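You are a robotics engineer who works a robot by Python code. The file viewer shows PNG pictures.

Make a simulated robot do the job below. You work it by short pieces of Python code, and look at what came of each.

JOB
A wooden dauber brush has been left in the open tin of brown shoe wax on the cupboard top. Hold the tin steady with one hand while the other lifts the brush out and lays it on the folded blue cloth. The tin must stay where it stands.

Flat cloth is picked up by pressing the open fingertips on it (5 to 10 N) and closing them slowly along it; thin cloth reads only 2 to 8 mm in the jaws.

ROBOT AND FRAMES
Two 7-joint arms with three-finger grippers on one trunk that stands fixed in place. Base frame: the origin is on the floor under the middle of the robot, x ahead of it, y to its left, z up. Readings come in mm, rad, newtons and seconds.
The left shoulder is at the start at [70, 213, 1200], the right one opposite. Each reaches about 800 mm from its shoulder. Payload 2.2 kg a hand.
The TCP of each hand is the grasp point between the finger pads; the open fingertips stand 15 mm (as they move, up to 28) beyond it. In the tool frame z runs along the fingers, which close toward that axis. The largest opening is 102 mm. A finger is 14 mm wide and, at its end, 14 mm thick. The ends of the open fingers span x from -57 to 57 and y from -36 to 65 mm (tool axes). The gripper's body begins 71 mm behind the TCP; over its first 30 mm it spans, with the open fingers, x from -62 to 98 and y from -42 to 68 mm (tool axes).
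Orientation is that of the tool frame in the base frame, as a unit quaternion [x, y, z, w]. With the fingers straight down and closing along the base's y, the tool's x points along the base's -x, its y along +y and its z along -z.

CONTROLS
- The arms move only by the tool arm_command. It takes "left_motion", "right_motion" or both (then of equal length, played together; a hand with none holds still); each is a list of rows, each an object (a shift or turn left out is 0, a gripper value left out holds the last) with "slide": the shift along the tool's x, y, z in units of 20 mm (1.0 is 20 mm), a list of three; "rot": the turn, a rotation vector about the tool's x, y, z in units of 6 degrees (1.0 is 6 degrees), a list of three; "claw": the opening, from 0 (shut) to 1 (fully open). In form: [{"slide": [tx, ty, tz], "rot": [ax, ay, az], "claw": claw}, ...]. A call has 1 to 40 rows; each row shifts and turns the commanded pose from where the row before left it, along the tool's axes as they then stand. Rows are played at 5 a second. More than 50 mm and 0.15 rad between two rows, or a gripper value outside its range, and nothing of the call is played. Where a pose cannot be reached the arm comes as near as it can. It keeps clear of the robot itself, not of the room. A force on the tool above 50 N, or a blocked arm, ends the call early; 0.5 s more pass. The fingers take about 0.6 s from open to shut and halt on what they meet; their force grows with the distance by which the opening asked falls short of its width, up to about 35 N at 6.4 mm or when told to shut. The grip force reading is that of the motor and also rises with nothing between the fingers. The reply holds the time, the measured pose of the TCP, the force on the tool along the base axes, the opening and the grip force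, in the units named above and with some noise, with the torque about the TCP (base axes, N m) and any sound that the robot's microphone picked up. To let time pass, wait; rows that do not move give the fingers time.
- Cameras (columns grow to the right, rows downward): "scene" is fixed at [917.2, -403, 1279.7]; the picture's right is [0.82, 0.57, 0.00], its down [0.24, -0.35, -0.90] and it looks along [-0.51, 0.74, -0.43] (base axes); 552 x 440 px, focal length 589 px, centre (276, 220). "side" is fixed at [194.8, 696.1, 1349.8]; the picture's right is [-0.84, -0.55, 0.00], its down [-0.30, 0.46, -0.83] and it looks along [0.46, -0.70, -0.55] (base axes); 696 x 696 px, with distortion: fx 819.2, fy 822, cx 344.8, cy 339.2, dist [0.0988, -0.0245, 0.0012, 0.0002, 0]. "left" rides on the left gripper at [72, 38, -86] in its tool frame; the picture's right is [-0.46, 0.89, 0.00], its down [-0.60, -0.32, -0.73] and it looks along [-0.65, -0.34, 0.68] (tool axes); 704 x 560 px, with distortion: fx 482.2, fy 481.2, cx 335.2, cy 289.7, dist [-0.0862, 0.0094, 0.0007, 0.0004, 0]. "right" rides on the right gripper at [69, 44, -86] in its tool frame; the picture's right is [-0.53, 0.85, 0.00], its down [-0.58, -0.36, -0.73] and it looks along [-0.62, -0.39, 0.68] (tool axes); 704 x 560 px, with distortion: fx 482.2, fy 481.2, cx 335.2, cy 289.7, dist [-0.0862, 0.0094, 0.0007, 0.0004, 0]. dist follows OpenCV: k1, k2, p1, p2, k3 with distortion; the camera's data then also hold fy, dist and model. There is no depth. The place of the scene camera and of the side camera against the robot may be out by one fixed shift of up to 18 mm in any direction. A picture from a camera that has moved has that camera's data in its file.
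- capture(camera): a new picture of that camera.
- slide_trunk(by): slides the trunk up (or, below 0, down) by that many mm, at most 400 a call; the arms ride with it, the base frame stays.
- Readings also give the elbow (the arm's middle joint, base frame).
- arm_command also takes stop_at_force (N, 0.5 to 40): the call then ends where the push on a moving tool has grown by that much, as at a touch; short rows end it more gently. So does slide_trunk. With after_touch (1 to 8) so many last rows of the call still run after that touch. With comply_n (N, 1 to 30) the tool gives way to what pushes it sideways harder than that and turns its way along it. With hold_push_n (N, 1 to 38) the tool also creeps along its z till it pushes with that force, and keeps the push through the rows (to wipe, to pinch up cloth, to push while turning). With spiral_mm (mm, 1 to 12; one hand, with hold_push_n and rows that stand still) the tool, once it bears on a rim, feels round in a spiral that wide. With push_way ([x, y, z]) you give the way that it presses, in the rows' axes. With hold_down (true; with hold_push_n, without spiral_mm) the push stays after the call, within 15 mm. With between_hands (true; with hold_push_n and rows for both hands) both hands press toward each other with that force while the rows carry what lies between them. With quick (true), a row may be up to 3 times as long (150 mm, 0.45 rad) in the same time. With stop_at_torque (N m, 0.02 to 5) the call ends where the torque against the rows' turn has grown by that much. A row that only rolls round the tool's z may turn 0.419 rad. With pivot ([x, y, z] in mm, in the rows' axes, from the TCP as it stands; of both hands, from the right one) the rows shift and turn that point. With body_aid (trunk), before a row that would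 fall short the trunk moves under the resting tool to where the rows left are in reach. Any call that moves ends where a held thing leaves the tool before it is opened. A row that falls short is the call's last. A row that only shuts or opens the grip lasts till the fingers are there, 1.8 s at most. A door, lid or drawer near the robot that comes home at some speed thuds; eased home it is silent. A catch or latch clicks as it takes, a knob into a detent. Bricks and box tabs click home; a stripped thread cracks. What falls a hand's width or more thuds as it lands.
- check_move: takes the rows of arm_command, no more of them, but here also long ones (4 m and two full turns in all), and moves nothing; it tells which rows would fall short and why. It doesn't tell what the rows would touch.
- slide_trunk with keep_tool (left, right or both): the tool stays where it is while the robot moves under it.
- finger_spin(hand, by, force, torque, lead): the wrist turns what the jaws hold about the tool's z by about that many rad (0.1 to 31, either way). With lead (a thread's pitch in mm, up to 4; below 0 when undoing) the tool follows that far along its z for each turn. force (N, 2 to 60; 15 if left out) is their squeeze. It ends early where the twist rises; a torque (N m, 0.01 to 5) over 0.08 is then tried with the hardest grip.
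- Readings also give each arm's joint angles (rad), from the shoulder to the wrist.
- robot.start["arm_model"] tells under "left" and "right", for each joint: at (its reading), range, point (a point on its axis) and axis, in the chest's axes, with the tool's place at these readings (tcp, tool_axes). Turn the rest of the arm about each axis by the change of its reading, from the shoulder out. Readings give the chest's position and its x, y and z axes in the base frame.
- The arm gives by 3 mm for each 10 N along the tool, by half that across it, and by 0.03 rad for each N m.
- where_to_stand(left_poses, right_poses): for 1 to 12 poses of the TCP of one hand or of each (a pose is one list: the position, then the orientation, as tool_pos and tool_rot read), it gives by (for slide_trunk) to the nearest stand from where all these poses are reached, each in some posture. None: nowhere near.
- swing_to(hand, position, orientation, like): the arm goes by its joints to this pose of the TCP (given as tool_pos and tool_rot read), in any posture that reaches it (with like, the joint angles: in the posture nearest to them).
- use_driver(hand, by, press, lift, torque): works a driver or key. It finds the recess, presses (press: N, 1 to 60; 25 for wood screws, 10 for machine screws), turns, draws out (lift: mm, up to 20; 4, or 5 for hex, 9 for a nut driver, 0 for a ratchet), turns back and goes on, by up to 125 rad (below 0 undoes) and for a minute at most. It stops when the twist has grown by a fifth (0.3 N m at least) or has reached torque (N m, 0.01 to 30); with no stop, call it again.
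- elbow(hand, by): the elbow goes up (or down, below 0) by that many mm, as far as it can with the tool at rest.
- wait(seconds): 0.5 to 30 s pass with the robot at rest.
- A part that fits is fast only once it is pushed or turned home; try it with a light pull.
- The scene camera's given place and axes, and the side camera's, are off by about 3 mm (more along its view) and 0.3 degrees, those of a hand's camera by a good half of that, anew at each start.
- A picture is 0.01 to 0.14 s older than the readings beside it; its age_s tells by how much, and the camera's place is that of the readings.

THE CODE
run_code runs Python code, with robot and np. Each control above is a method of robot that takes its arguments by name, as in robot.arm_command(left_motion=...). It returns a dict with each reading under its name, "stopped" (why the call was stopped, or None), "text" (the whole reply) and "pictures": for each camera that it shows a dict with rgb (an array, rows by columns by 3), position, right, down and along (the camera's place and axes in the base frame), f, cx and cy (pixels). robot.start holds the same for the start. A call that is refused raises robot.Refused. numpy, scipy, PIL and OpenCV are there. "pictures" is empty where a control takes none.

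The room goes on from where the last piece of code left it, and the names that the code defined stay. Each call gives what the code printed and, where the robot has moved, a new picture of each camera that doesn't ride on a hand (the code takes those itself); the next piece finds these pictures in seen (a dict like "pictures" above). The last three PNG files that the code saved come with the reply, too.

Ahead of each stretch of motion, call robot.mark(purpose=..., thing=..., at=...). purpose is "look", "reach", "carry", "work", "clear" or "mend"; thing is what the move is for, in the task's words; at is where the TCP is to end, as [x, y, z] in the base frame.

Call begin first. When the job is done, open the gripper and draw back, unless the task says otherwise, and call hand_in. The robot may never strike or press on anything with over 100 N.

Request:
begin()

```text
The code runs in /workdir/runs/start0.
clock: 0.0
left_tool_pos: [474.7, 317.5, 1154.5]
left_tool_rot: [0.0, 1.0, 0.0, 0.0]
left_contact_force: [-0.4, -0.5, -0.5]
left_moment: [0.0, 0.04, 0.03]
left_grip_width: 100.1
left_gripper_force: 0.0
left_joint angles: [-0.572, 2.363, 0.62, 1.567, 2.217, -1.475, 0.428]
left_elbow: [211.9, 412.2, 1377.9]
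right_tool_pos: [489.7, -85.2, 1113.6]
right_tool_rot: [0.0, 1.0, 0.0, 0.001]
right_contact_force: [0.0, 0.6, -0.8]
right_moment: [-0.03, 0.01, 0.0]
right_grip_width: 99.7
right_gripper_force: 0.0
right_joint angles: [1.632, 0.415, -1.237, 1.541, -1.522, 1.93, -1.997]
right_elbow: [354.5, -310.0, 1227.5]
trunk travel left (down, up): [-738.0, 202.0]
chest position: [-0.3, -0.1, 1199.4]
chest axes: [[1.0, 0.0, 0.0], [0.0, 1.0, 0.0], [0.0, 0.0, 1.0]]
at 0 s; pictures: scene, side
```

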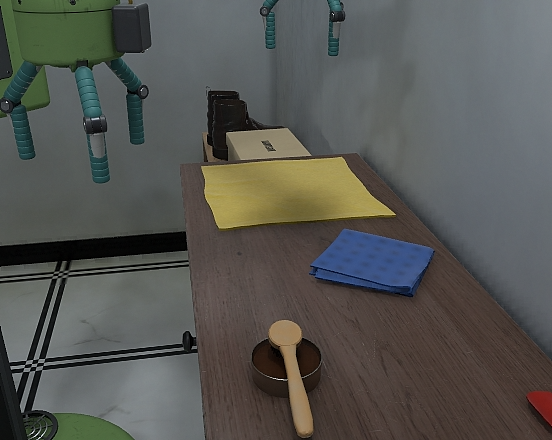

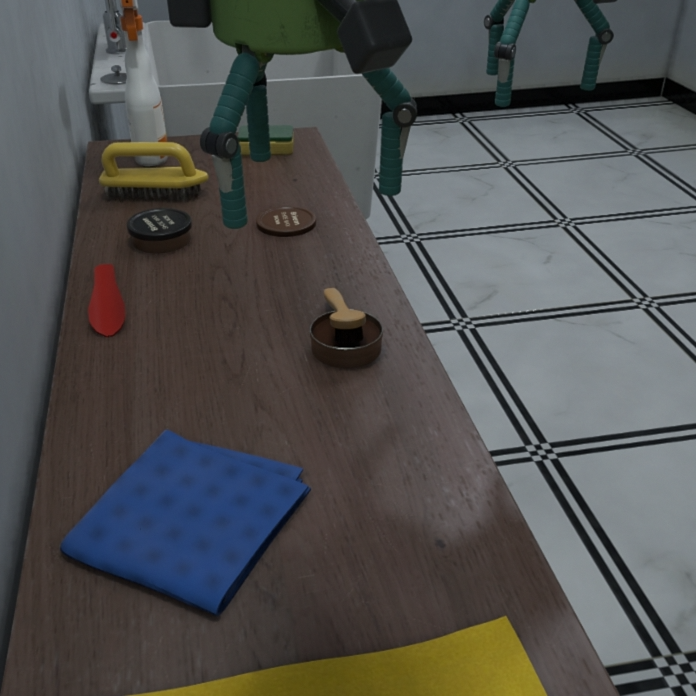

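```python
from PIL import Image
import cv2, json
S=robot.start
print(S.keys())
for k,v in S['pictures'].items():
    print(k,{a:(b if a!='rgb' else b.shape) for a,b in v.items()})
print(S['arm_model'])
P0=dict(S['pictures'])
for c in ['left','right']:
    r=robot.capture(camera=c)
    p=r['pictures'][c]; P0[c]=p
    print(c,{a:(b if a!='rgb' else b.shape) for a,b in p.items()})
    Image.fromarray(p['rgb']).save(c+'0.png')
```

```text
dict_keys(['stopped', 'text', 'clock', 'left_tool_pos', 'left_tool_rot', 'left_contact_force', 'left_moment', 'left_grip_width', 'left_gripper_force', 'left_joint angles', 'left_elbow', 'right_tool_pos', 'right_tool_rot', 'right_contact_force', 'right_moment', 'right_grip_width', 'right_gripper_force', 'right_joint angles', 'right_elbow', 'trunk travel left (down, up)', 'chest position', 'chest axes', 'pictures', 'arm_model'])
scene {'position': array([ 917.2, -403. , 1279.7]), 'right': array([0.8219, 0.5696, 0.    ]), 'down': array([ 0.244 , -0.3521, -0.9036]), 'along': array([-0.5147,  0.7427, -0.4284]), 'f': 588.9, 'cx': 276.0, 'cy': 220.0, 'age_s': 0.058, 'rgb': (440, 552, 3)}
right {'position': array([ 421.4,  -41.7, 1198.1]), 'right': array([5.334e-01, 8.459e-01, 3.000e-04]), 'down': array([ 0.578 , -0.3648,  0.73  ]), 'along': array([ 0.6176, -0.3892, -0.6835]), 'f': 482.2, 'cx': 335.2, 'cy': 289.7, 'fy': 481.2, 'dist': array([-0.0862,  0.0094,  0.0007,  0.0004,  0.    ]), 'model': 'radial', 'age_s': 0.045, 'rgb': (560, 704, 3)}
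left {'position': array([ 402.9,  356.8, 1240.3]), 'right': array([ 0.4661,  0.8847, -0.001 ]), 'down': array([ 0.6042, -0.3175,  0.7309]), 'along': array([ 0.6462, -0.3413, -0.6826]), 'f': 482.2, 'cx': 335.2, 'cy': 289.7, 'fy': 481.2, 'dist': array([-0.0862,  0.0094,  0.0007,  0.0004,  0.    ]), 'model': 'radial', 'age_s': 0.055, 'rgb': (560, 704, 3)}
side {'position': array([ 194.8,  696.1, 1349.8]), 'right': array([-0.8363, -0.5483,  0.    ]), 'down': array([-0.302 ,  0.4606, -0.8347]), 'along': array([ 0.4577, -0.698 , -0.5507]), 'f': 819.2, 'cx': 344.8, 'cy': 339.2, 'fy': 822.0, 'dist': array([ 0.0988, -0.0245,  0.0012,  0.0002,  0.    ]), 'model': 'radial', 'age_s': 0.066, 'rgb': (696, 696, 3)}
{'left': {'at': [-0.57194, 2.3637, 0.61994, 1.568, 2.21692, -1.47463, 0.42673], 'range': [[-1.15192, 2.96706], [-0.40143, 2.56563], [-2.56563, 2.56563], [0.03491, 2.51327], [-2.86234, 2.86234], [-2.00713, 2.00713], [-3.00197, 3.00197]], 'point': [[70.0, 146.2, 0.0], [70.0, 213.3, 0.0], [104.9, 276.8, 54.2], [212.3, 413.0, 177.9], [304.0, 396.5, 186.5], [475.6, 318.5, 168.4], [475.6, 318.5, 113.4]], 'axis': [[0.0, -1.0, 0.0], [0.8409, 0.0, -0.5412], [-0.3856, -0.7017, -0.5991], [0.1795, 0.5798, -0.7947], [-0.9061, 0.412, 0.096], [-0.4139, -0.9103, -0.0001], [0.0, -0.0001, 1.0]], 'slides': [False, False, False, False, False, False, False], 'tcp': [475.6, 318.5, -45.1], 'tool_axes': [[-1.0, 0.0, 0.0], [0.0, 1.0, 0.0001], [0.0, 0.0001, -1.0]]}, 'right': {'at': [1.63206, 0.41486, -1.23691, 1.54043, -1.52228, 1.93051, -1.99753], 'range': [[-1.15192, 2.96706], [-0.40143, 2.56563], [-2.56563, 2.56563], [0.03491, 2.51327], [-2.86234, 2.86234], [-2.00713, 2.00713], [-3.00197, 3.00197]], 'point': [[70.0, -146.2, 0.0], [70.0, -213.3, 0.0], [152.7, -249.8, 5.1], [355.8, -310.0, 27.0], [416.3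, -246.5, 59.6], [489.7, -85.2, 126.3], [489.7, -85.2, 71.3]], 'axis': [[0.0, -1.0, 0.0], [0.0613, 0.0, -0.9981], [0.9134, -0.4031, 0.0561], [-0.1898, -0.3, 0.9349], [0.3876, 0.8519, 0.352], [-0.9102, 0.4141, 0.0001], [-0.0001, 0.0, -1.0]], 'slides': [False, False, False, False, False, False, False], 'tcp': [489.7, -85.2, -87.2], 'tool_axes': [[-1.0, 0.0003, 0.0001], [0.0003, 1.0, 0.0], [-0.0001, 0.0, -1.0]]}}
left {'position': array([ 402.9,  356.8, 1240.3]), 'right': array([ 0.4661,  0.8847, -0.001 ]), 'down': array([ 0.6042, -0.3175,  0.7309]), 'along': array([ 0.6462, -0.3413, -0.6826]), 'f': 482.2, 'cx': 335.2, 'cy': 289.7, 'fy': 481.2, 'dist': array([-0.0862,  0.0094,  0.0007,  0.0004,  0.    ]), 'model': 'radial', 'age_s': 0.055, 'rgb': (560, 704, 3)}
right {'position': array([ 421.4,  -41.7, 1198.1]), 'right': array([5.334e-01, 8.459e-01, 3.000e-04]), 'down': array([ 0.578 , -0.3648,  0.73  ]), 'along': array([ 0.6176, -0.3892, -0.6835]), 'f': 482.2, 'cx': 335.2, 'cy': 289.7, 'fy': 481.2, 'dist': array([-0.0862,  0.0094,  0.0007,  0.0004,  0.    ]), 'model': 'radial', 'age_s': 0.045, 'rgb': (560, 704, 3)}
at 0 s; pictures: left0.png, right0.png
```

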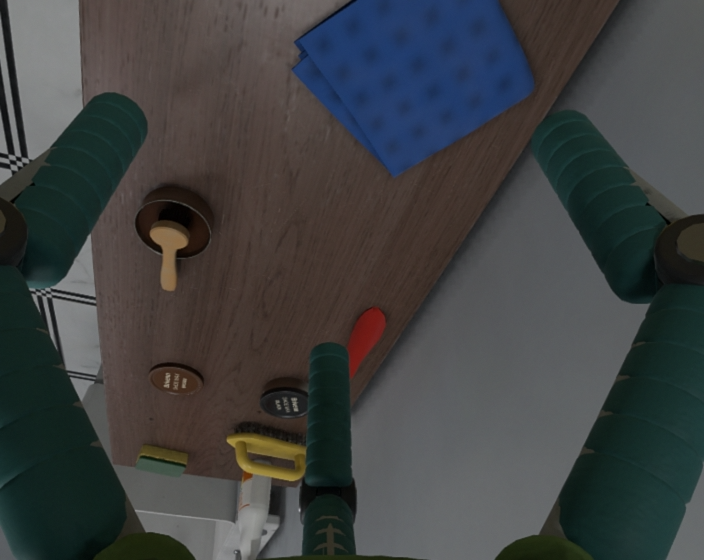

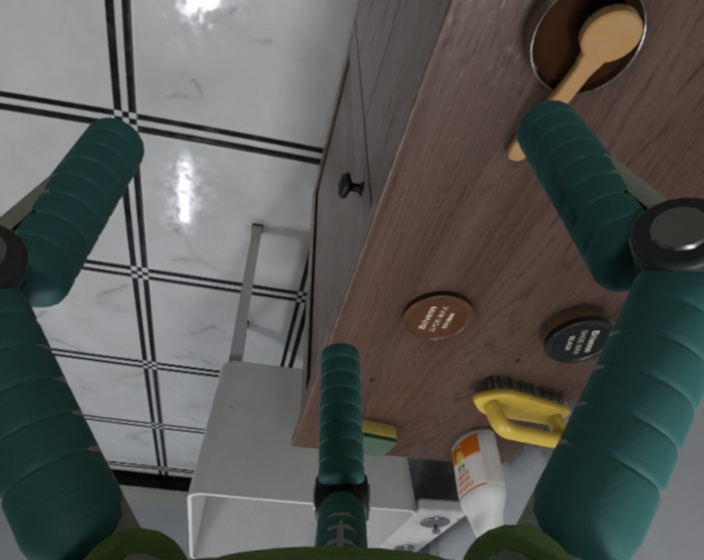

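```python
def crop(p,box,s,name=None):
    x0,y0,x1,y1=box
    im=Image.fromarray(p['rgb']).crop(box).resize(((x1-x0)*s,(y1-y0)*s),Image.BICUBIC)
    if name: im.save(name)
    return im
def cam(p):
    K=np.array([[p['f'],0,p['cx']],[0,p.get('fy',p['f']),p['cy']],[0,0,1.]])
    d=np.array(p.get('dist',np.zeros(5)),float)
    R=np.array([p['right'],p['down'],p['along']],float)
    return K,d,R,np.array(p['position'],float)
def ray(p,uv):
    K,d,R,o=cam(p)
    n=cv2.undistortPoints(np.array([[uv]],float),K,d)[0,0]
    v=R.T@np.array([n[0],n[1],1]); return o,v/np.linalg.norm(v)
def proj(p,X):
    K,d,R,o=cam(p)
    X=np.atleast_2d(np.array(X,float))
    c=(X-o)@R.T
    return cv2.projectPoints(c,np.zeros(3),np.zeros(3),K,d)[0][:,0]
def tri(obs):
    A=np.zeros((3,3));b=np.zeros(3)
    rs=[ray(p,uv) for p,uv in obs]
    for o,v in rs:
        M=np.eye(3)-np.outer(v,v);A+=M;b+=M@o
    X=np.linalg.solve(A,b)
    return X,[round(float(np.linalg.norm(np.cross(X-o,v))),1) for o,v in rs]
def onz(p,uv,z):
    o,v=ray(p,uv);return o+v*(z-o[2])/v[2]
a=crop(P0['scene'],(230,305,350,440),6,'a.png')
b=crop(P0['side'],(290,270,410,390),6,'b.png')
c=crop(P0['left'],(115,175,235,305),6)
d=crop(P0['right'],(490,0,670,180),4)
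im=Image.new('RGB',(1440,780));im.paste(c,(0,0));im.paste(d,(720,0));im.save('c.png')
```

```text
at 0 s; pictures: a.png, b.png, c.png
```

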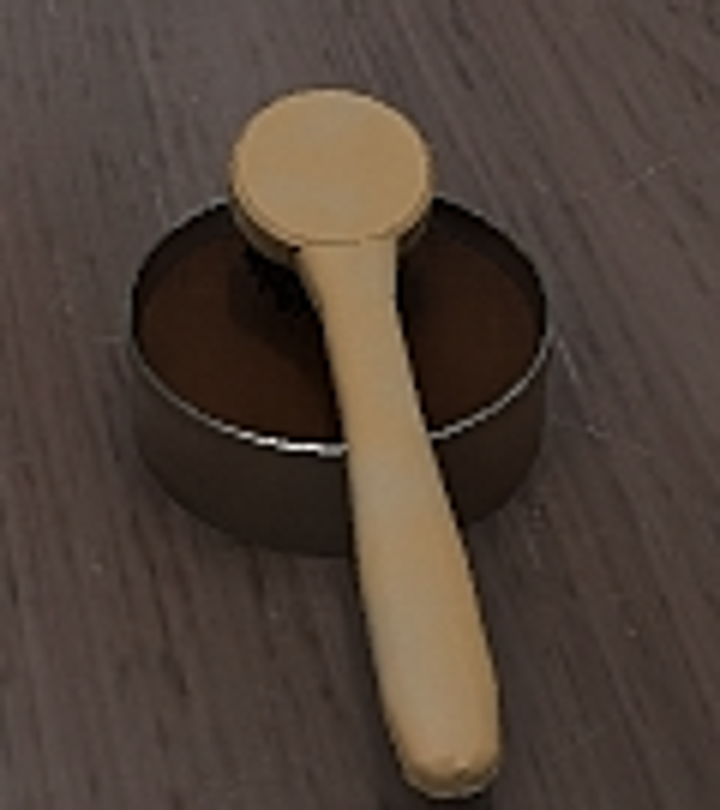

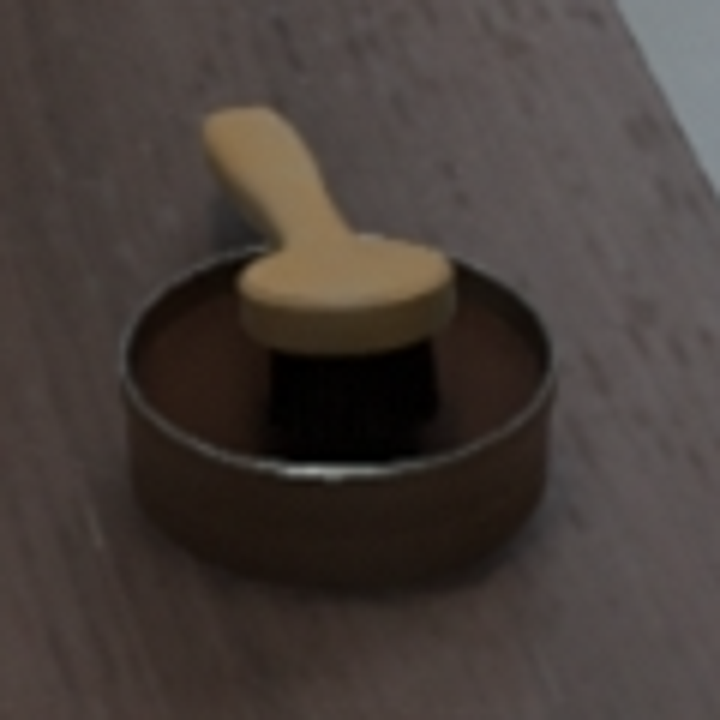

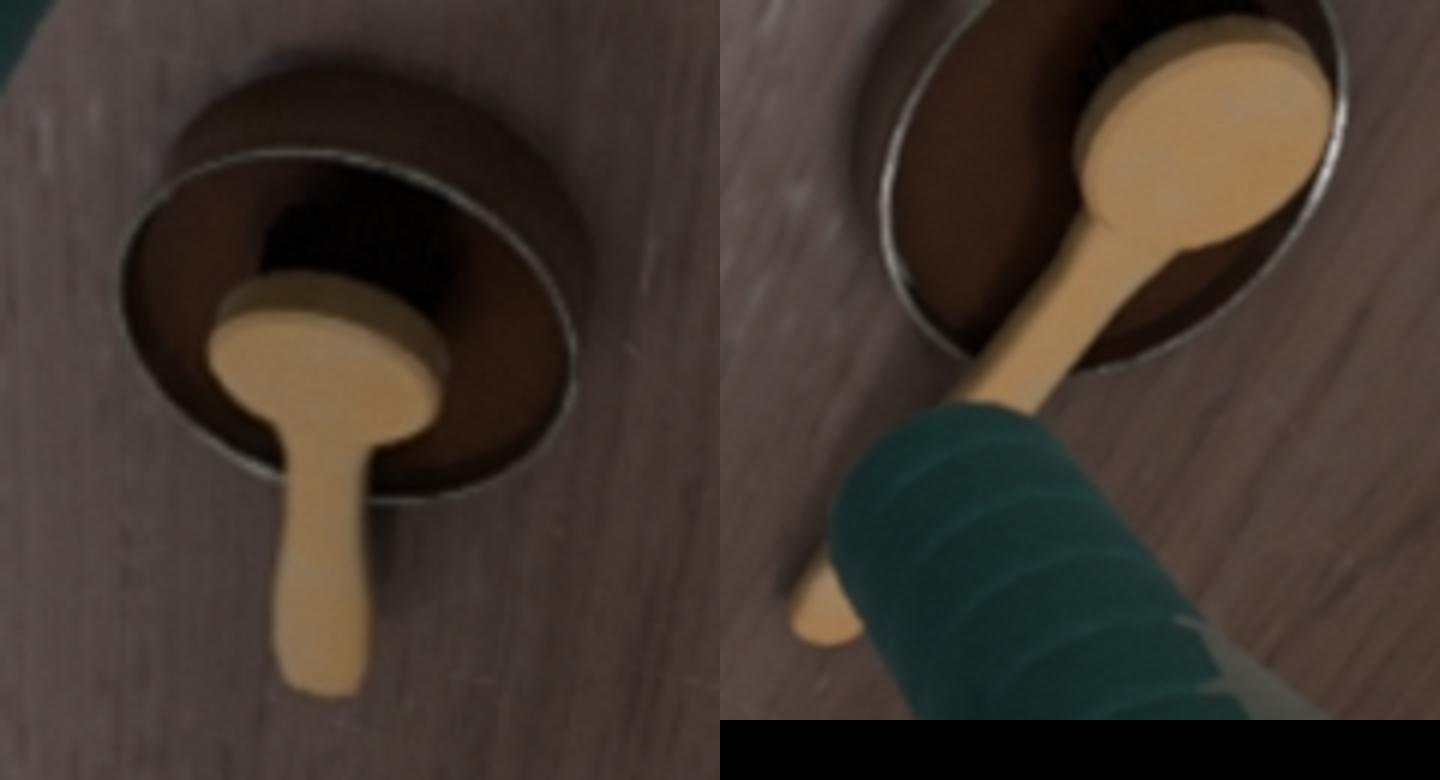

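```python
def uv(c,u,v):
    x0,y0,s={'scene':(230,305,6),'side':(290,270,6),'left':(115,175,6),'right':(490-180,0,4)}[c]
    return (P0[c],(x0+u/s-.5,y0+v/s-.5))
head=[uv('scene',331,165),uv('side',346,273),uv('left',325,378),uv('right',1207,147)]
print('head all',tri(head),'hands',tri(head[2:]),'fixed',tri(head[:2]))
end=[uv('scene',452,778),uv('side',238,115),uv('left',320,690),uv('right',820,632)]
print('end all',tri(end),'hands',tri(end[2:]),'fixed',tri(end[:2]))
rim=[uv('scene',340,317),uv('side',339,353),uv('left',348,325),uv('right',1113,143)]
print('rim all',tri(rim),'hands',tri(rim[2:]),'fixed',tri(rim[:2]))
lid=[(P0['side'],(286.5,219)),(P0['left'],(176,380)),(P0['right'],(438,317))]
print('lid',tri(lid),tri(lid[1:]))
a=crop(P0['scene'],(295,215,450,310),6,'a.png')
b=crop(P0['side'],(45,415,325,630),3,'b.png')
c=crop(P0['left'],(280,0,550,190),4,'c.png')
```

```text
head all (array([607.68894753,  57.52963736, 874.11414526]), [2.1, 5.2, 4.4, 3.0]) hands (array([606.96285334,  56.60317471, 868.94566097]), [0.9, 0.9]) fixed (array([611.51512127,  55.63723436, 877.34855872]), [0.1, 0.1])
end all (array([690.6390649, -28.5887339, 839.0897133]), [1.8, 5.5, 3.5, 2.7]) hands (array([688.14265642, -28.09788268, 837.33310609]), [0.4, 0.4]) fixed (array([694.65409652, -31.53357094, 842.31672134]), [0.4, 0.4])
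rim all (array([614.56925141,  49.25985612, 848.26615162]), [3.0, 6.6, 4.5, 3.5]) hands (array([612.31060655,  49.13546986, 844.26658663]), [0.4, 0.4]) fixed (array([619.95886639,  45.74038904, 851.77330746]), [0.3, 0.3])
lid (array([ 862.67060216, -172.49675574,  831.58767435]), [6.2, 3.4, 3.1]) (array([ 863.57346716, -174.10012753,  826.74542299]), [0.1, 0.1])
at 0 s; pictures: a.png, b.png, c.png
```

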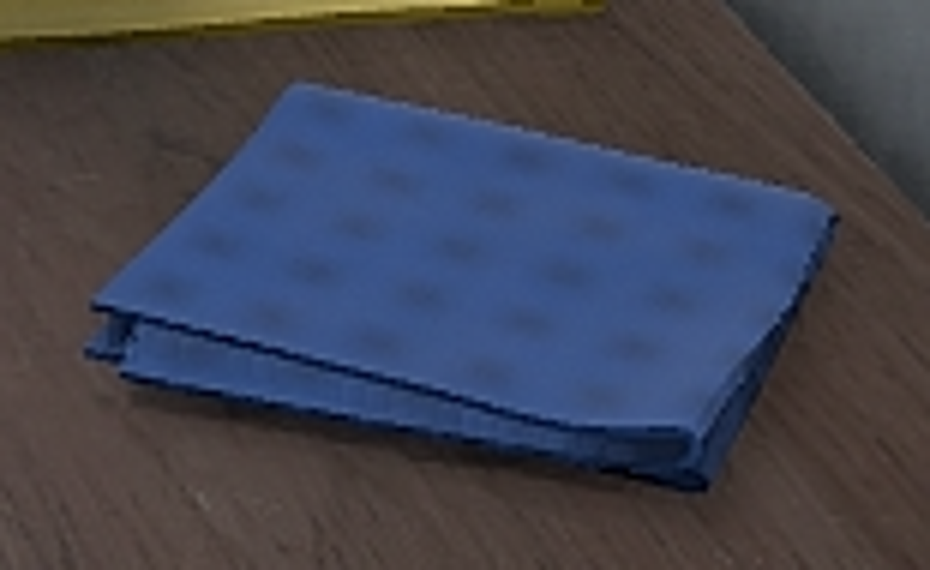

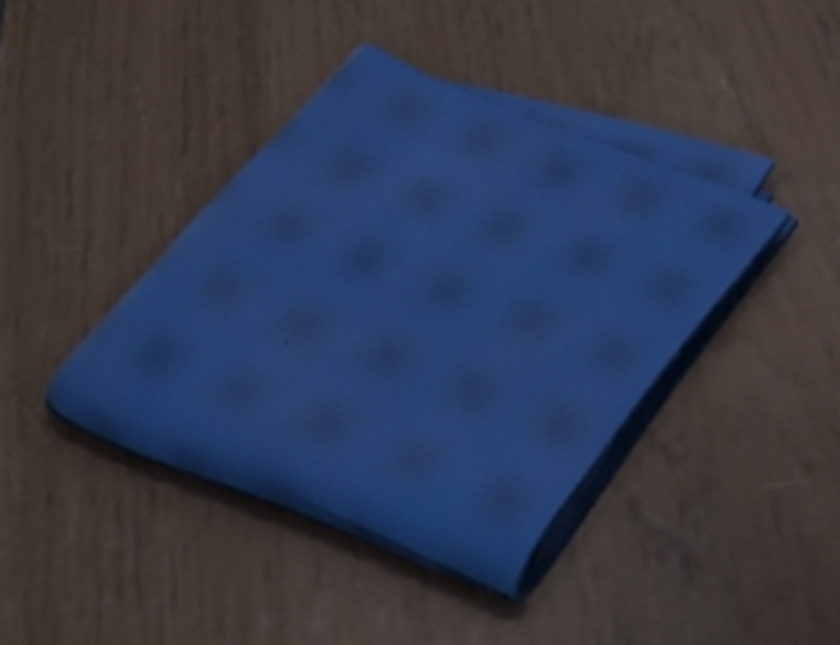

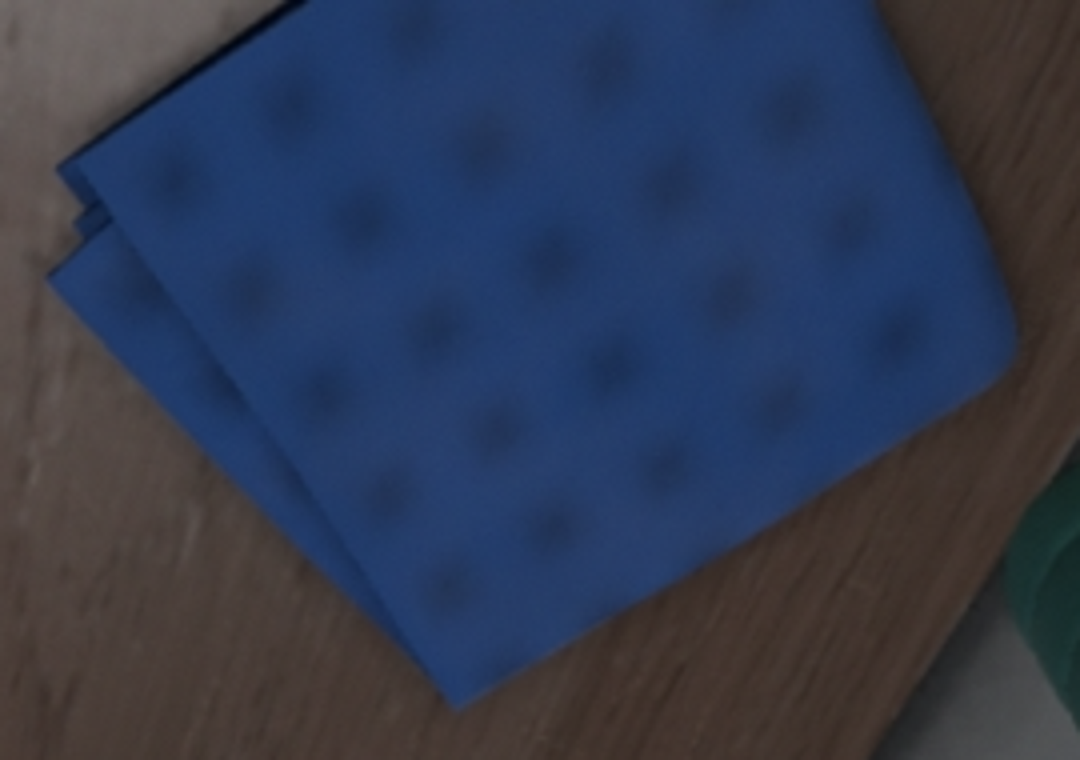

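```python
np.set_printoptions(precision=1,suppress=True)
from scipy.optimize import least_squares
from scipy.spatial.transform import Rotation as Rot
OFF=np.array([6.3,-2.6,7.0])
def fix(p):
    q=dict(p);q['position']=np.array(p['position'])-OFF;return q
Q=dict(P0);Q['scene']=fix(P0['scene']);Q['side']=fix(P0['side'])
def uv2(c,u,v):
    x0,y0,s={'scene':(295,215,6),'side':(45,415,3),'left':(280,0,4)}[c]
    return (Q[c],(x0+u/s-.5,y0+v/s-.5))
cl={}
cl['A']=tri([uv2('scene',92,303),uv2('side',790,214),uv2('left',72,160)])
cl['B']=tri([uv2('scene',690,428),uv2('side',366,43),uv2('left',458,708)])
cl['C']=tri([uv2('scene',832,205),uv2('side',48,393),uv2('left',1015,360)])
cl['D']=tri([uv2('scene',295,83),uv2('side',520,580)])
cl['mid']=tri([uv2('scene',456,247),uv2('side',446,287),uv2('left',550,260)])
for k,v in cl.items():print(k,v)
# rim fit
def uvq(c,u,v):
    return (Q[c],uv(c,u,v)[1])
rimpts={'left':[(122,290),(150,205),(220,163),(300,151),(400,172),(480,215),(545,285),(575,360),(550,440),(480,485),(400,498),(260,470),(190,420),(140,355)],
'right':[(886,200),(897,135),(930,65),(975,5),(900,280),(945,340),(1100,370),(1190,333),(1270,255),(1322,180),(1343,105),(1335,25)],
'side':[(124,370),(150,310),(230,255),(160,428),(240,463),(320,472),(420,460),(510,425),(553,368),(525,300),(470,262)],
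'scene':[(131,320),(160,380),(230,428),(310,447),(460,425),(520,380),(550,320)]}
def res(x,cs):
    o=[]
    for c in cs:
        for u,v in rimpts[c]:
            p,w=uvq(c,u,v);X=onz(p,w,x[2]);o.append(np.hypot(X[0]-x[0],X[1]-x[1])-x[3])
    return o
for cs in [['left','right'],['side','scene'],list(rimpts)]:
    f=least_squares(res,[612,49,844,37],args=(cs,));print(cs,f.x,np.std(f.fun))
rimf=f.x
# bottom overlay
ims=[]
for c,box,s in [('scene',(230,305,350,425),6),('side',(290,270,410,390),6),('left',(115,175,235,295),6)]:
    im=np.array(crop(Q[c],box,s)); im=np.clip(255*(im/255.)**0.6,0,255).astype(np.uint8).copy()
    for z,col in [(rimf[2],(0,255,0)),(820,(255,0,0)),(815,(0,0,255))]:
        t=np.linspace(0,2*np.pi,60)
        for w in proj(Q[c],np.c_[rimf[0]+rimf[3]*np.cos(t),rimf[1]+rimf[3]*np.sin(t),z+0*t]):
            cv2.circle(im,(int((w[0]+.5-box[0])*s),int((w[1]+.5-box[1])*s)),1,col,-1)
    ims.append(im)
Image.fromarray(np.hstack(ims)).save('a.png')
for c,w in [('scene',(181,165)),('scene',(205,438)),('side',(318,128)),('side',(612,690)),('left',(81,10)),('left',(113,463)),('right',(293,444)),('right',(450,3)),('scene',(358,153)),('scene',(550,362)),('side',(88,142)),('side',(5,690))]:
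    print(c,w,onz(Q[c],w,818))
b=crop(P0['scene'],(0,0,180,200),4,'b.png')
c=crop(P0['side'],(150,0,440,240),3,'c.png')
```

```text
A (array([512.3, 264.5, 830.6]), [0.2, 0.6, 0.5])
B (array([664.7, 282.6, 839. ]), [0.9, 0.1, 0.9])
C (array([644.2, 427.3, 827.3]), [0.6, 0.6, 0.7])
D (array([493.1, 406.9, 829.7]), [1.0, 1.0])
mid (array([575.8, 342.8, 831.6]), [1.3, 1.2, 0.3])
['left', 'right'] [613.9  48.5 845.4  40.3] 0.7443320880043676
['side', 'scene'] [612.7  49.9 846.1  40.1] 0.6805693513709579
['left', 'right', 'side', 'scene'] [613.1  49.1 846.   40.2] 0.8826866886264759
scene (181, 165) [ 25.2 503.3 818. ]
scene (205, 438) [598.9 -76.4 818. ]
side (318, 128) [1062.7 -542.3  818. ]
side (612, 690) [227.4 300.6 818. ]
left (81, 10) [407.8 118.1 818. ]
left (113, 463) [1069.7 -546.9  818. ]
right (293, 444) [1065.  -536.2  818. ]
right (450, 3) [552.5 -26.4 818. ]
scene (358, 153) [313.2 803.5 818. ]
scene (550, 362) [859.2 248.9 818. ]
side (88, 142) [1359.7 -249.   818. ]
side (5, 690) [580.6 530.6 818. ]
at 0 s; pictures: b.png, c.png
```

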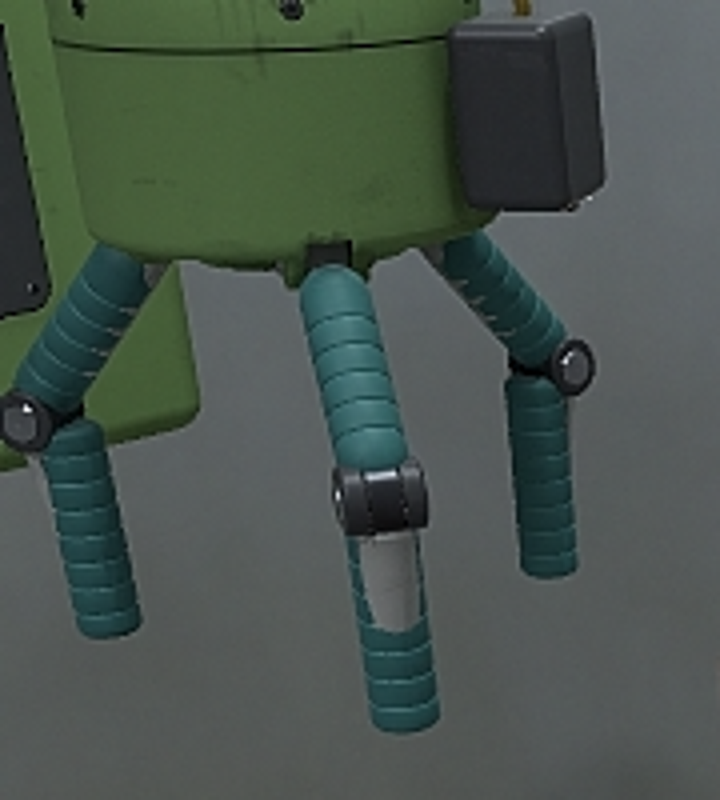

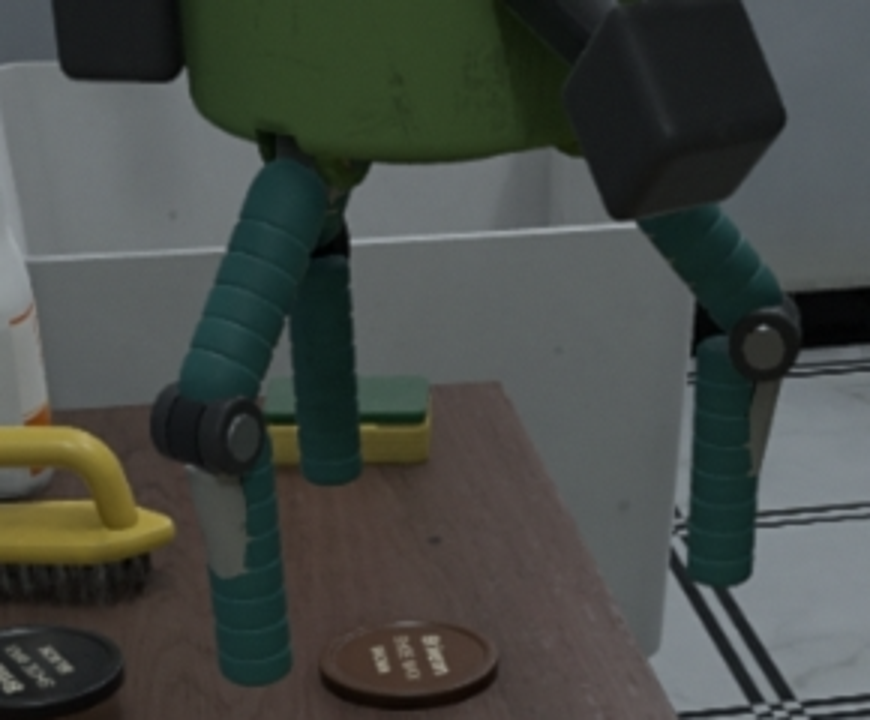

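View /workdir/runs/start0/a.png

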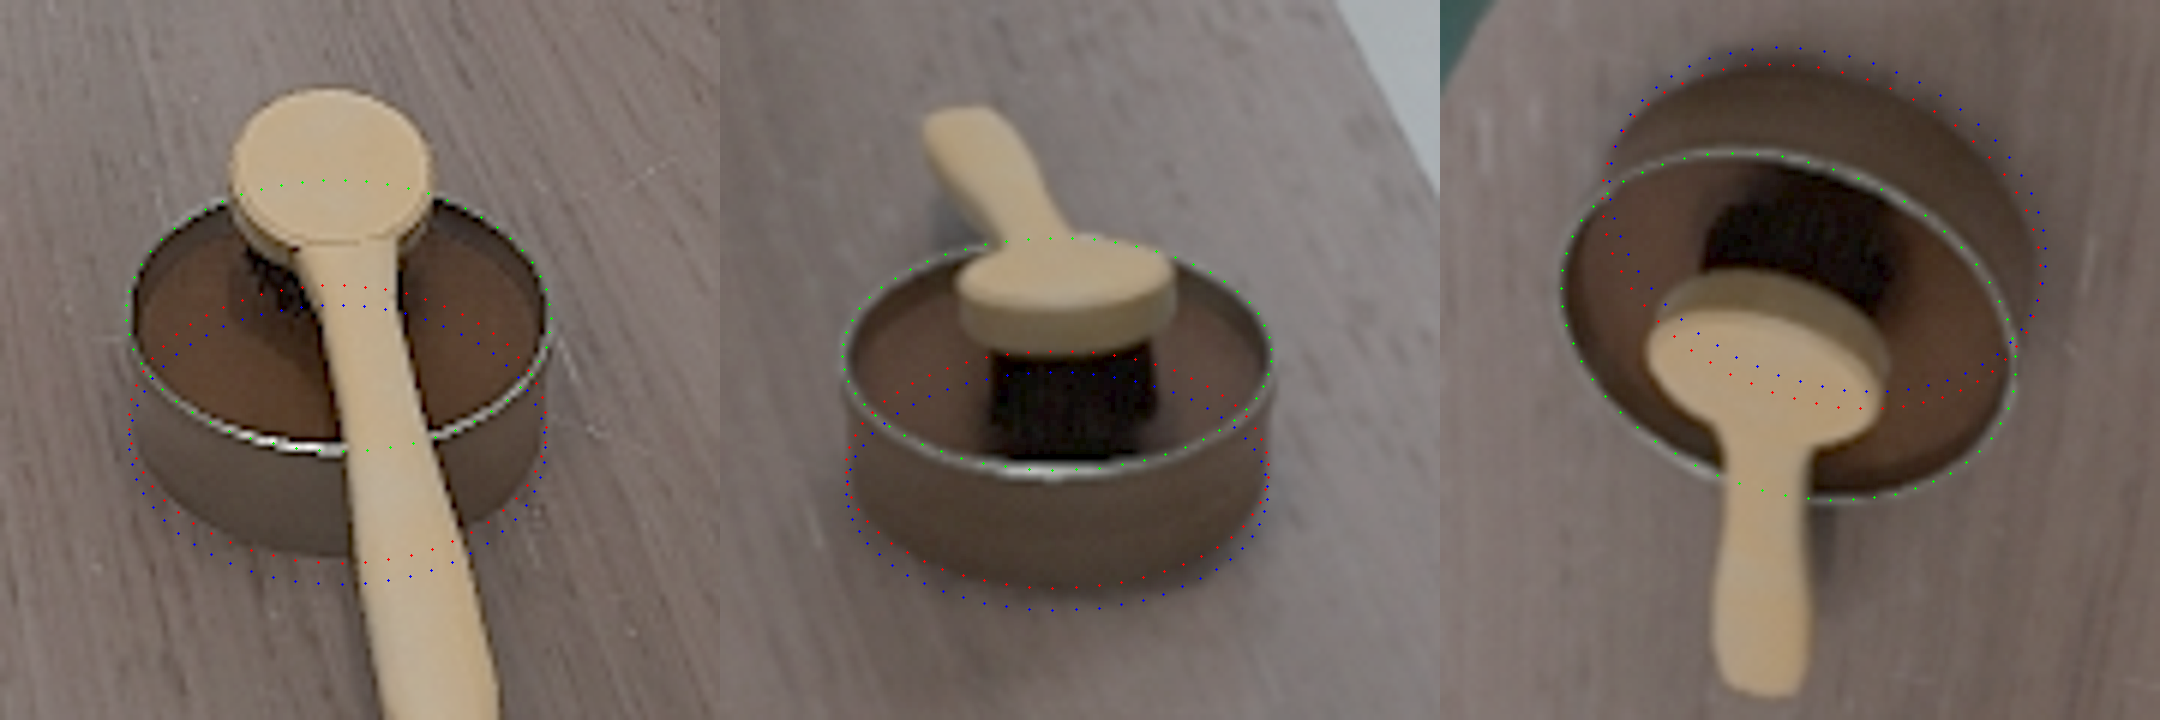

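```python
FA=np.radians([90,210,330])
Lp,r0,koff=50.,32.,8.
def finger_geo(op):
    r=op/2+7
    s=(r+koff-r0)/Lp; s0=(58+koff-r0)/Lp
    zt=15+Lp*(np.sqrt(1-s*s)-np.sqrt(1-s0*s0))
    return r,zt,zt-45-Lp*np.sqrt(1-s*s)
def pose(r,h): return np.array(r[h+'_tool_pos'],float),Rot.from_quat(r[h+'_tool_rot']).as_matrix()
def draw_hand(im,p,box,s,T,R,op):
    def dot(X,col):
        for w in proj(p,T+np.atleast_2d(X)@R.T):
            if np.all(np.abs(w)<3000): cv2.circle(im,(int((w[0]+.5-box[0])*s),int((w[1]+.5-box[1])*s)),1,col,-1)
    r,zt,zb=finger_geo(op);t=np.linspace(0,2*np.pi,24)
    for a in FA:
        e=np.array([np.cos(a),np.sin(a),0]);g=np.array([-e[1],e[0],0]);z=np.array([0,0,1.])
        for zz in (zt,zt-44): dot(e*r+z*zz+7*np.outer(np.cos(t),e)+7*np.outer(np.sin(t),g),(255,255,0))
        for sg in (-10,10): dot(e*(r+koff)+z*(zt-45)+g*sg+7.5*np.outer(np.cos(t),e)+7.5*np.outer(np.sin(t),z),(255,0,0))
        dot(np.linspace(e*(r+koff)+z*(zt-45),e*r0+z*zb,12),(255,0,255))
    t=np.linspace(0,2*np.pi,70)
    for zz,rr in((-71,42),(-110,46)): dot(np.c_[rr*np.cos(t),rr*np.sin(t),zz+0*t],(255,255,255))
box=(0,0,180,200);im=np.array(crop(Q['scene'],box,4));draw_hand(im,Q['scene'],box,4,*pose(S,'right'),100);Image.fromarray(im).save('a.png')
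box=(150,0,640,240);im=np.array(crop(Q['side'],box,3));draw_hand(im,Q['side'],box,3,*pose(S,'left'),100);draw_hand(im,Q['side'],box,3,*pose(S,'right'),100);Image.fromarray(im).save('b.png')
box=(0,0,704,560);ims=[]
for h in('left','right'):
    im=np.array(crop(Q[h],box,1));draw_hand(im,Q[h],box,1,*pose(S,h),100);ims.append(im)
Image.fromarray(np.hstack(ims)).save('c.png')
```

```text
at 0 s; pictures: a.png, b.png, c.png
```

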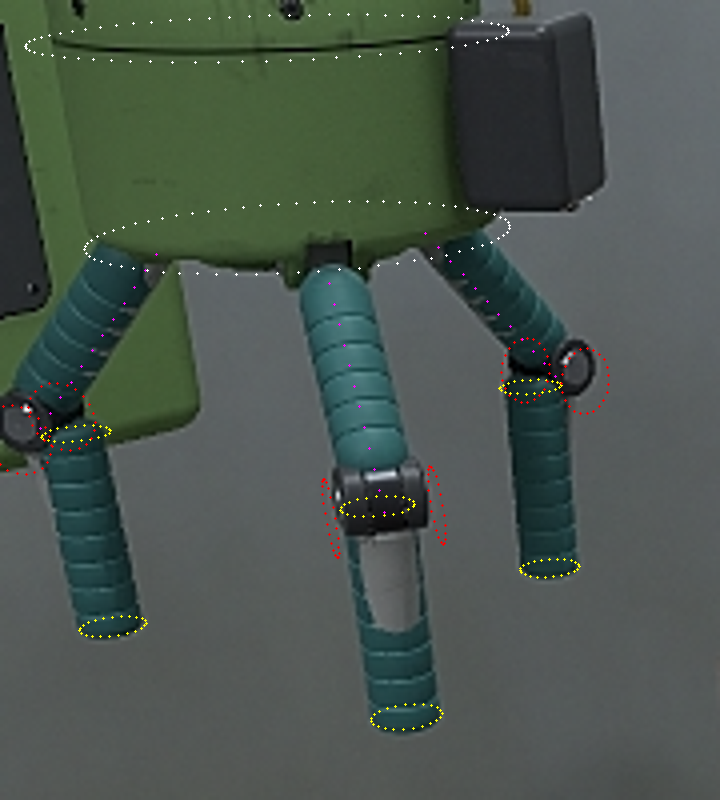

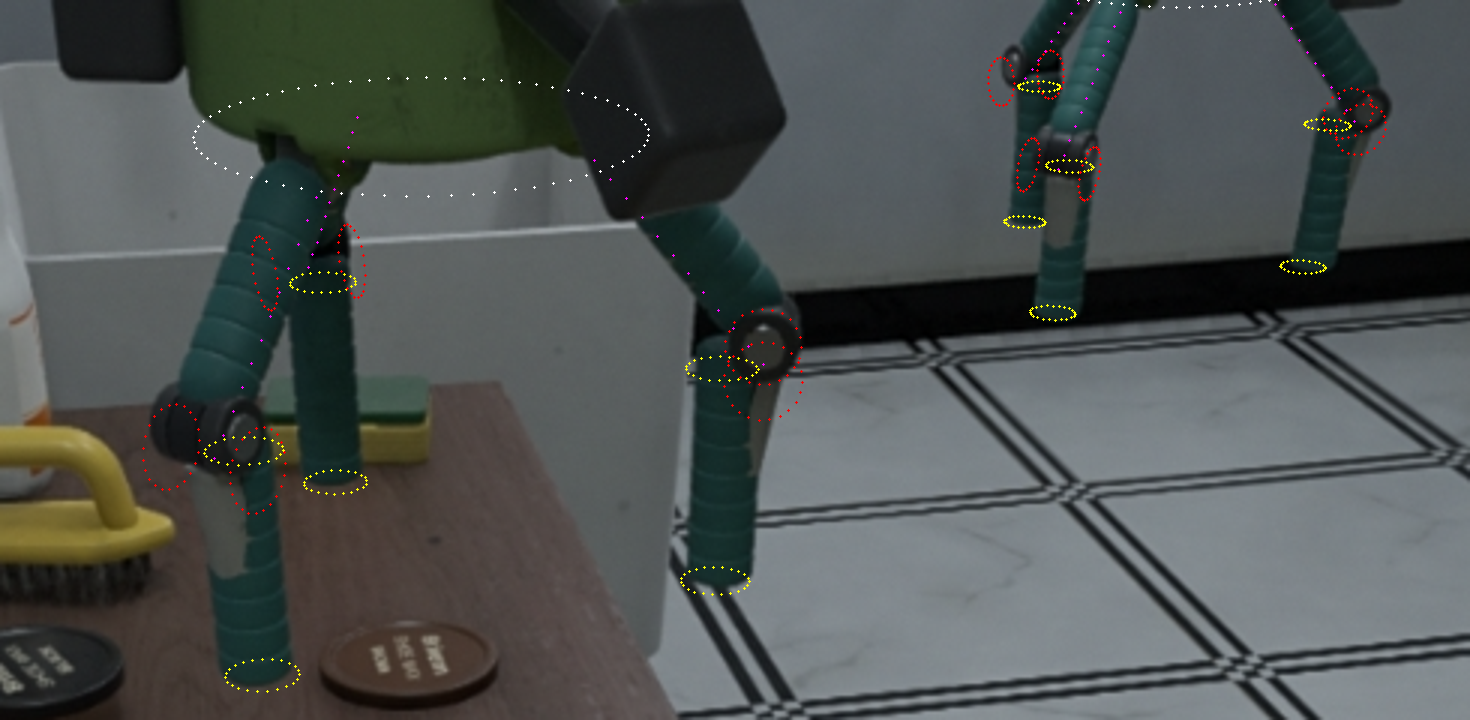

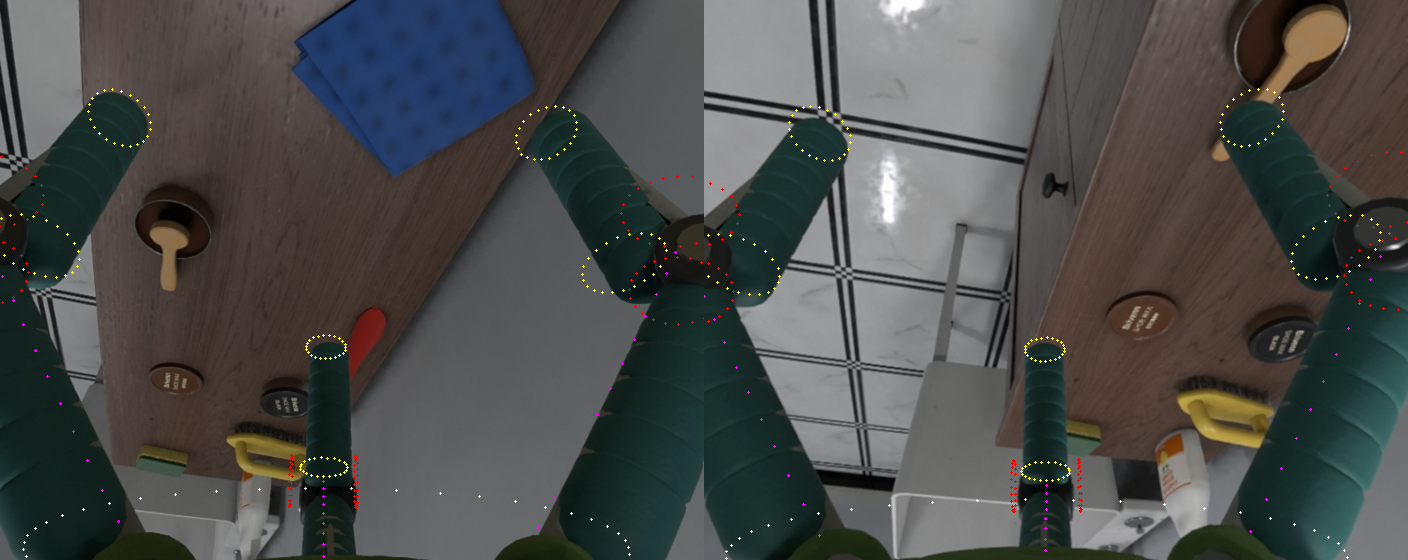

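```python
hp={'scene':[(233,165),(255,115),(325,89),(395,112),(429,165),(412,215),(262,222)],
'side':[(240,283),(275,303),(340,308),(410,298),(452,272),(420,244),(375,238)],
'left':[(210,352),(240,317),(290,309),(360,325),(420,365),(439,402),(415,436),(235,398)],
'right':[(1083,180),(1110,112),(1175,63),(1250,46),(1310,70),(1331,125),(1290,200),(1220,243)]}
def resh(x):
    n=np.array([x[3],x[4],1]);n/=np.linalg.norm(n);o=[]
    for c in hp:
        for u,v in hp[c]:
            p,w=uvq(c,u,v);oo,d=ray(p,w);X=oo+d*((x[:3]-oo)@n)/(d@n);o.append(np.linalg.norm(X-x[:3])-x[5])
    return o
f=least_squares(resh,[606,57,869,.18,-.19,18.5]);print(f.x[:3],f.x[3:5]*100,f.x[5],np.std(f.fun))
ZT=820.5
TIN=np.array([613.3,49.0,ZT]);U=np.array([.69,-.724,0]);U/=np.linalg.norm(U);Z=np.array([0,0,1.]);N=np.cross(Z,U)
HEAD=f.x[:3].copy(); sl=np.radians(15)
HN=Z*np.cos(sl)+U*np.sin(sl);HU=U*np.cos(sl)-Z*np.sin(sl)
def hand_spheres(op,h):
    r,zt,zb=finger_geo(op);P=[];z=np.array([0,0,1.])
    for a in FA:
        e=np.array([np.cos(a),np.sin(a),0])
        for q in np.linspace(e*r+z*(zt-4),e*r+z*(zt-46),12):P.append([*q,7.3])
        P.append([*(e*(r+8.5)+z*(zt-48)),10])
        for q in np.linspace(e*(r+8.5)+z*(zt-48),e*r0+z*(zb-5),10):P.append([*q,8])
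    for zz in np.arange(-86,-215,-14):
        for a in np.linspace(0,2*np.pi,18)[:-1]:P.append([31*np.cos(a),31*np.sin(a),zz,13])
    for yy in(-8,8):
        for zz in(-88,-104):P.append([-52,yy,zz,14])
    c=np.array([72,38,-86.]) if h=='left' else np.array([69,44,-86.])
    P.append([c[0]*1.12,c[1]*1.12,-96,28])
    return np.array(P)
def world(P,T,R): return np.c_[T+P[:,:3]@R.T,P[:,3]]
from scipy.spatial.distance import cdist
def clear(A,B): return (cdist(A[:,:3],B[:,:3])-A[:,3:]-B[:,3]).min()
def right_pose(al,pitch,roll,beta,hz,tin=None):
    tin=TIN if tin is None else tin
    al,pitch,roll,beta=np.radians([al,pitch,roll,beta])
    fw=N*np.cos(al)-U*np.sin(al)
    z=fw*np.cos(pitch)-Z*np.sin(pitch);x=np.cross(Z,fw);y=np.cross(z,x)
    R=np.c_[x,y,z]@Rot.from_rotvec([0,0,roll]).as_matrix()
    half=(40.3+2.5)*np.sin(beta)+4.3; r=half/.866;op=2*(r-7)
    _,zt,_=finger_geo(op)
    mid=tin-fw*((40.3+2.5)*np.cos(beta)-2.5)+Z*hz
    T=mid-R@np.array([0,-r/2,zt])
    return T,R,op
def left_pose(lu,ln,fa,depth=9,head=None):
    head=HEAD if head is None else head
    up=Z+U*np.tan(np.radians(lu))+N*np.tan(np.radians(ln));z=-up/np.linalg.norm(up)
    y=U*np.cos(np.radians(fa))+N*np.sin(np.radians(fa));y-=z*(y@z);y/=np.linalg.norm(y)
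    R=np.c_[np.cross(y,z),y,z]
    c=head-HN*5
    return c+z*(depth-28),R
for al in (-40,-30,10,20,30):
  for beta in (60,70,80):
    best=[]
    for lu,ln in [(0,0),(0,6),(-6,6)]:
        bb=(-99,)
        for fa in (168,180,192):
            Tr,Rr,op=right_pose(al,9,6*np.sign(al),beta,15)
            Tl,Rl=left_pose(lu,ln,fa,12)
            c=clear(world(hand_spheres(op,'right'),Tr,Rr),world(hand_spheres(48,'left'),Tl,Rl))
            bb=max(bb,(round(c,1),fa))
        best.append(bb)
    print(al,beta,round(op,1),best)
```

```text
[606.5  57.3 870. ] [ 14.5 -15.6] 19.169467678793733 1.1973431267790868
-40 60 81.5 [(np.float64(11.1), 180), (np.float64(10.9), 192), (np.float64(8.7), 192)]
-40 70 88.8 [(np.float64(11.6), 180), (np.float64(13.0), 192), (np.float64(10.9), 192)]
-40 80 93.3 [(np.float64(10.8), 180), (np.float64(11.8), 180), (np.float64(12.4), 192)]
-30 60 81.5 [(np.float64(11.2), 192), (np.float64(10.2), 192), (np.float64(6.7), 192)]
-30 70 88.8 [(np.float64(11.6), 192), (np.float64(12.3), 192), (np.float64(9.1), 192)]
-30 80 93.3 [(np.float64(11.4), 192), (np.float64(12.3), 192), (np.float64(10.1), 192)]
10 60 81.5 [(np.float64(-1.1), 168), (np.float64(-3.5), 168), (np.float64(-0.1), 168)]
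10 70 88.8 [(np.float64(-0.5), 168), (np.float64(-1.7), 168), (np.float64(2.7), 168)]
10 80 93.3 [(np.float64(-0.7), 168), (np.float64(-1.1), 168), (np.float64(3.9), 168)]
20 60 81.5 [(np.float64(4.5), 168), (np.float64(1.7), 168), (np.float64(5.1), 168)]
20 70 88.8 [(np.float64(5.3), 168), (np.float64(3.4), 168), (np.float64(7.4), 168)]
20 80 93.3 [(np.float64(5.0), 168), (np.float64(3.5), 168), (np.float64(8.6), 168)]
30 60 81.5 [(np.float64(9.7), 168), (np.float64(6.8), 168), (np.float64(9.9), 168)]
30 70 88.8 [(np.float64(10.6), 168), (np.float64(8.1), 168), (np.float64(11.8), 168)]
30 80 93.3 [(np.float64(7.1), 168), (np.float64(8.1), 168), (np.float64(11.4), 168)]
at 0 s; pictures: none, as the robot has not moved
```

```python
from scipy.spatial.transform import Slerp
def rows_from(T,R,poses,claws=None):
    rows=[]
    for i,(T2,R2) in enumerate(poses):
        row={'slide':(R.T@(T2-T)/20).tolist(),'rot':(np.degrees(Rot.from_matrix(R.T@R2).as_rotvec())/6).tolist()}
        if claws is not None and claws[i] is not None: row['claw']=float(claws[i])
        rows.append(row);T,R=T2,R2
    return rows
TL0,RL0=pose(S,'left');TR0,RR0=pose(S,'right')
for al,fas in ((30,(168,48,288)),(-35,(188,68,308))):
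    Tr,Rr,op=right_pose(al,10,5*np.sign(al),72,15)
    for fa in fas:
        Tl,Rl=left_pose(-2,0,fa,12)
        rr=rows_from(TR0,RR0,[(Tr-Rr[:,2]*70+Z*25,Rr),(Tr,Rr),(Tr,Rr),(Tr,Rr)],[1,1,op/102,op/102])
        lr=rows_from(TL0,RL0,[(Tl+Z*120+N*10-U*60,Rl),(Tl+Z*90,Rl),(Tl+Z*40,Rl),(Tl,Rl)],[.5]*4)
        c=robot.check_move(left_motion=lr,right_motion=rr)
        print(al,fa,Tr,Tl,clear(world(hand_spheres(op,'right'),Tr,Rr),world(hand_spheres(48,'left'),Tl,Rl)));print(c['text'])
```

```text
30 168 [608.2  23.7 864.4] [605.2  58.7 881.1] 10.347114915913462
left hand would fall short: row 1, 2, 3, 4 (row 1: joint 1, 2 at its end (1 is at the shoulder); short by 93.0 mm and 0.192 rad; another posture of the arm reaches the last pose; with body_aid the robot looks for a place from which the rows are in reach)
right hand would fall short: row 2, 3, 4 (row 2: joint 7 at its end (1 is at the shoulder); short by 59.0 mm and 0.0 rad; another posture of the arm reaches the last pose; with body_aid the robot looks for a place from which the rows are in reach)
30 48 [608.2  23.7 864.4] [605.2  58.7 881.1] 10.354508456515273
left hand would fall short: row 1, 2, 3, 4 (row 1: joint 1, 2 at its end (1 is at the shoulder); short by 90.0 mm and 0.506 rad; another posture of the arm reaches the last pose; with body_aid the robot looks for a place from which the rows are in reach)
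right hand would fall short: row 2, 3, 4 (row 2: joint 7 at its end (1 is at the shoulder); short by 58.0 mm and 0.0 rad; another posture of the arm reaches the last pose; with body_aid the robot looks for a place from which the rows are in reach)
30 288 [608.2  23.7 864.4] [605.2  58.7 881.1] 10.34616113848627
left hand would fall short: row 1, 2, 3, 4 (row 1: joint 1, 2 at its end (1 is at the shoulder); short by 91.0 mm and 0.855 rad; another posture of the arm reaches the last pose; with body_aid the robot looks for a place from which the rows are in reach)
right hand would fall short: row 2, 3, 4 (row 2: joint 7 at its end (1 is at the shoulder); short by 54.0 mm and 0.0 rad; another posture of the arm reaches the last pose; with body_aid the robot looks for a place from which the rows are in reach)
-35 188 [587.5  47.4 864.4] [605.2  58.7 881.1] 10.03286719867992
left hand would fall short: row 1, 2, 3, 4 (row 1: joint 1, 2 at its end (1 is at the shoulder); short by 90.0 mm and 0.297 rad; another posture of the arm reaches the last pose; with body_aid the robot looks for a place from which the rows are in reach)
right hand would fall short: row 1, 2, 3, 4 (row 1: joint 5 at its end (1 is at the shoulder); short by 81.0 mm and 0.611 rad; another posture of the arm reaches the last pose; with body_aid the robot looks for a place from which the rows are in reach)
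-35 68 [587.5  47.4 864.4] [605.2  58.7 881.1] 10.033836149303216
left hand would fall short: row 1, 2, 3, 4 (row 1: joint 1, 2 at its end (1 is at the shoulder); short by 90.0 mm and 0.384 rad; another posture of the arm reaches the last pose; with body_aid the robot looks for a place from which the rows are in reach)
right hand would fall short: row 1, 2, 3, 4 (row 1: joint 5 at its end (1 is at the shoulder); short by 81.0 mm and 0.611 rad; another posture of the arm reaches the last pose; with body_aid the robot looks for a place from which the rows are in reach)
-35 308 [587.5  47.4 864.4] [605.2  58.7 881.1] 10.02998940952276
left hand would fall short: row 1, 2, 3, 4 (row 1: joint 1, 2 at its end (1 is at the shoulder); short by 89.0 mm and 0.942 rad; another posture of the arm reaches the last pose; with body_aid the robot looks for a place from which the rows are in reach)
right hand would fall short: row 1, 2, 3, 4 (row 1: joint 5 at its end (1 is at the shoulder); short by 80.0 mm and 0.593 rad; another posture of the arm reaches the last pose; with body_aid the robot looks for a place from which the rows are in reach)
at 0 s; pictures: scene, side
```

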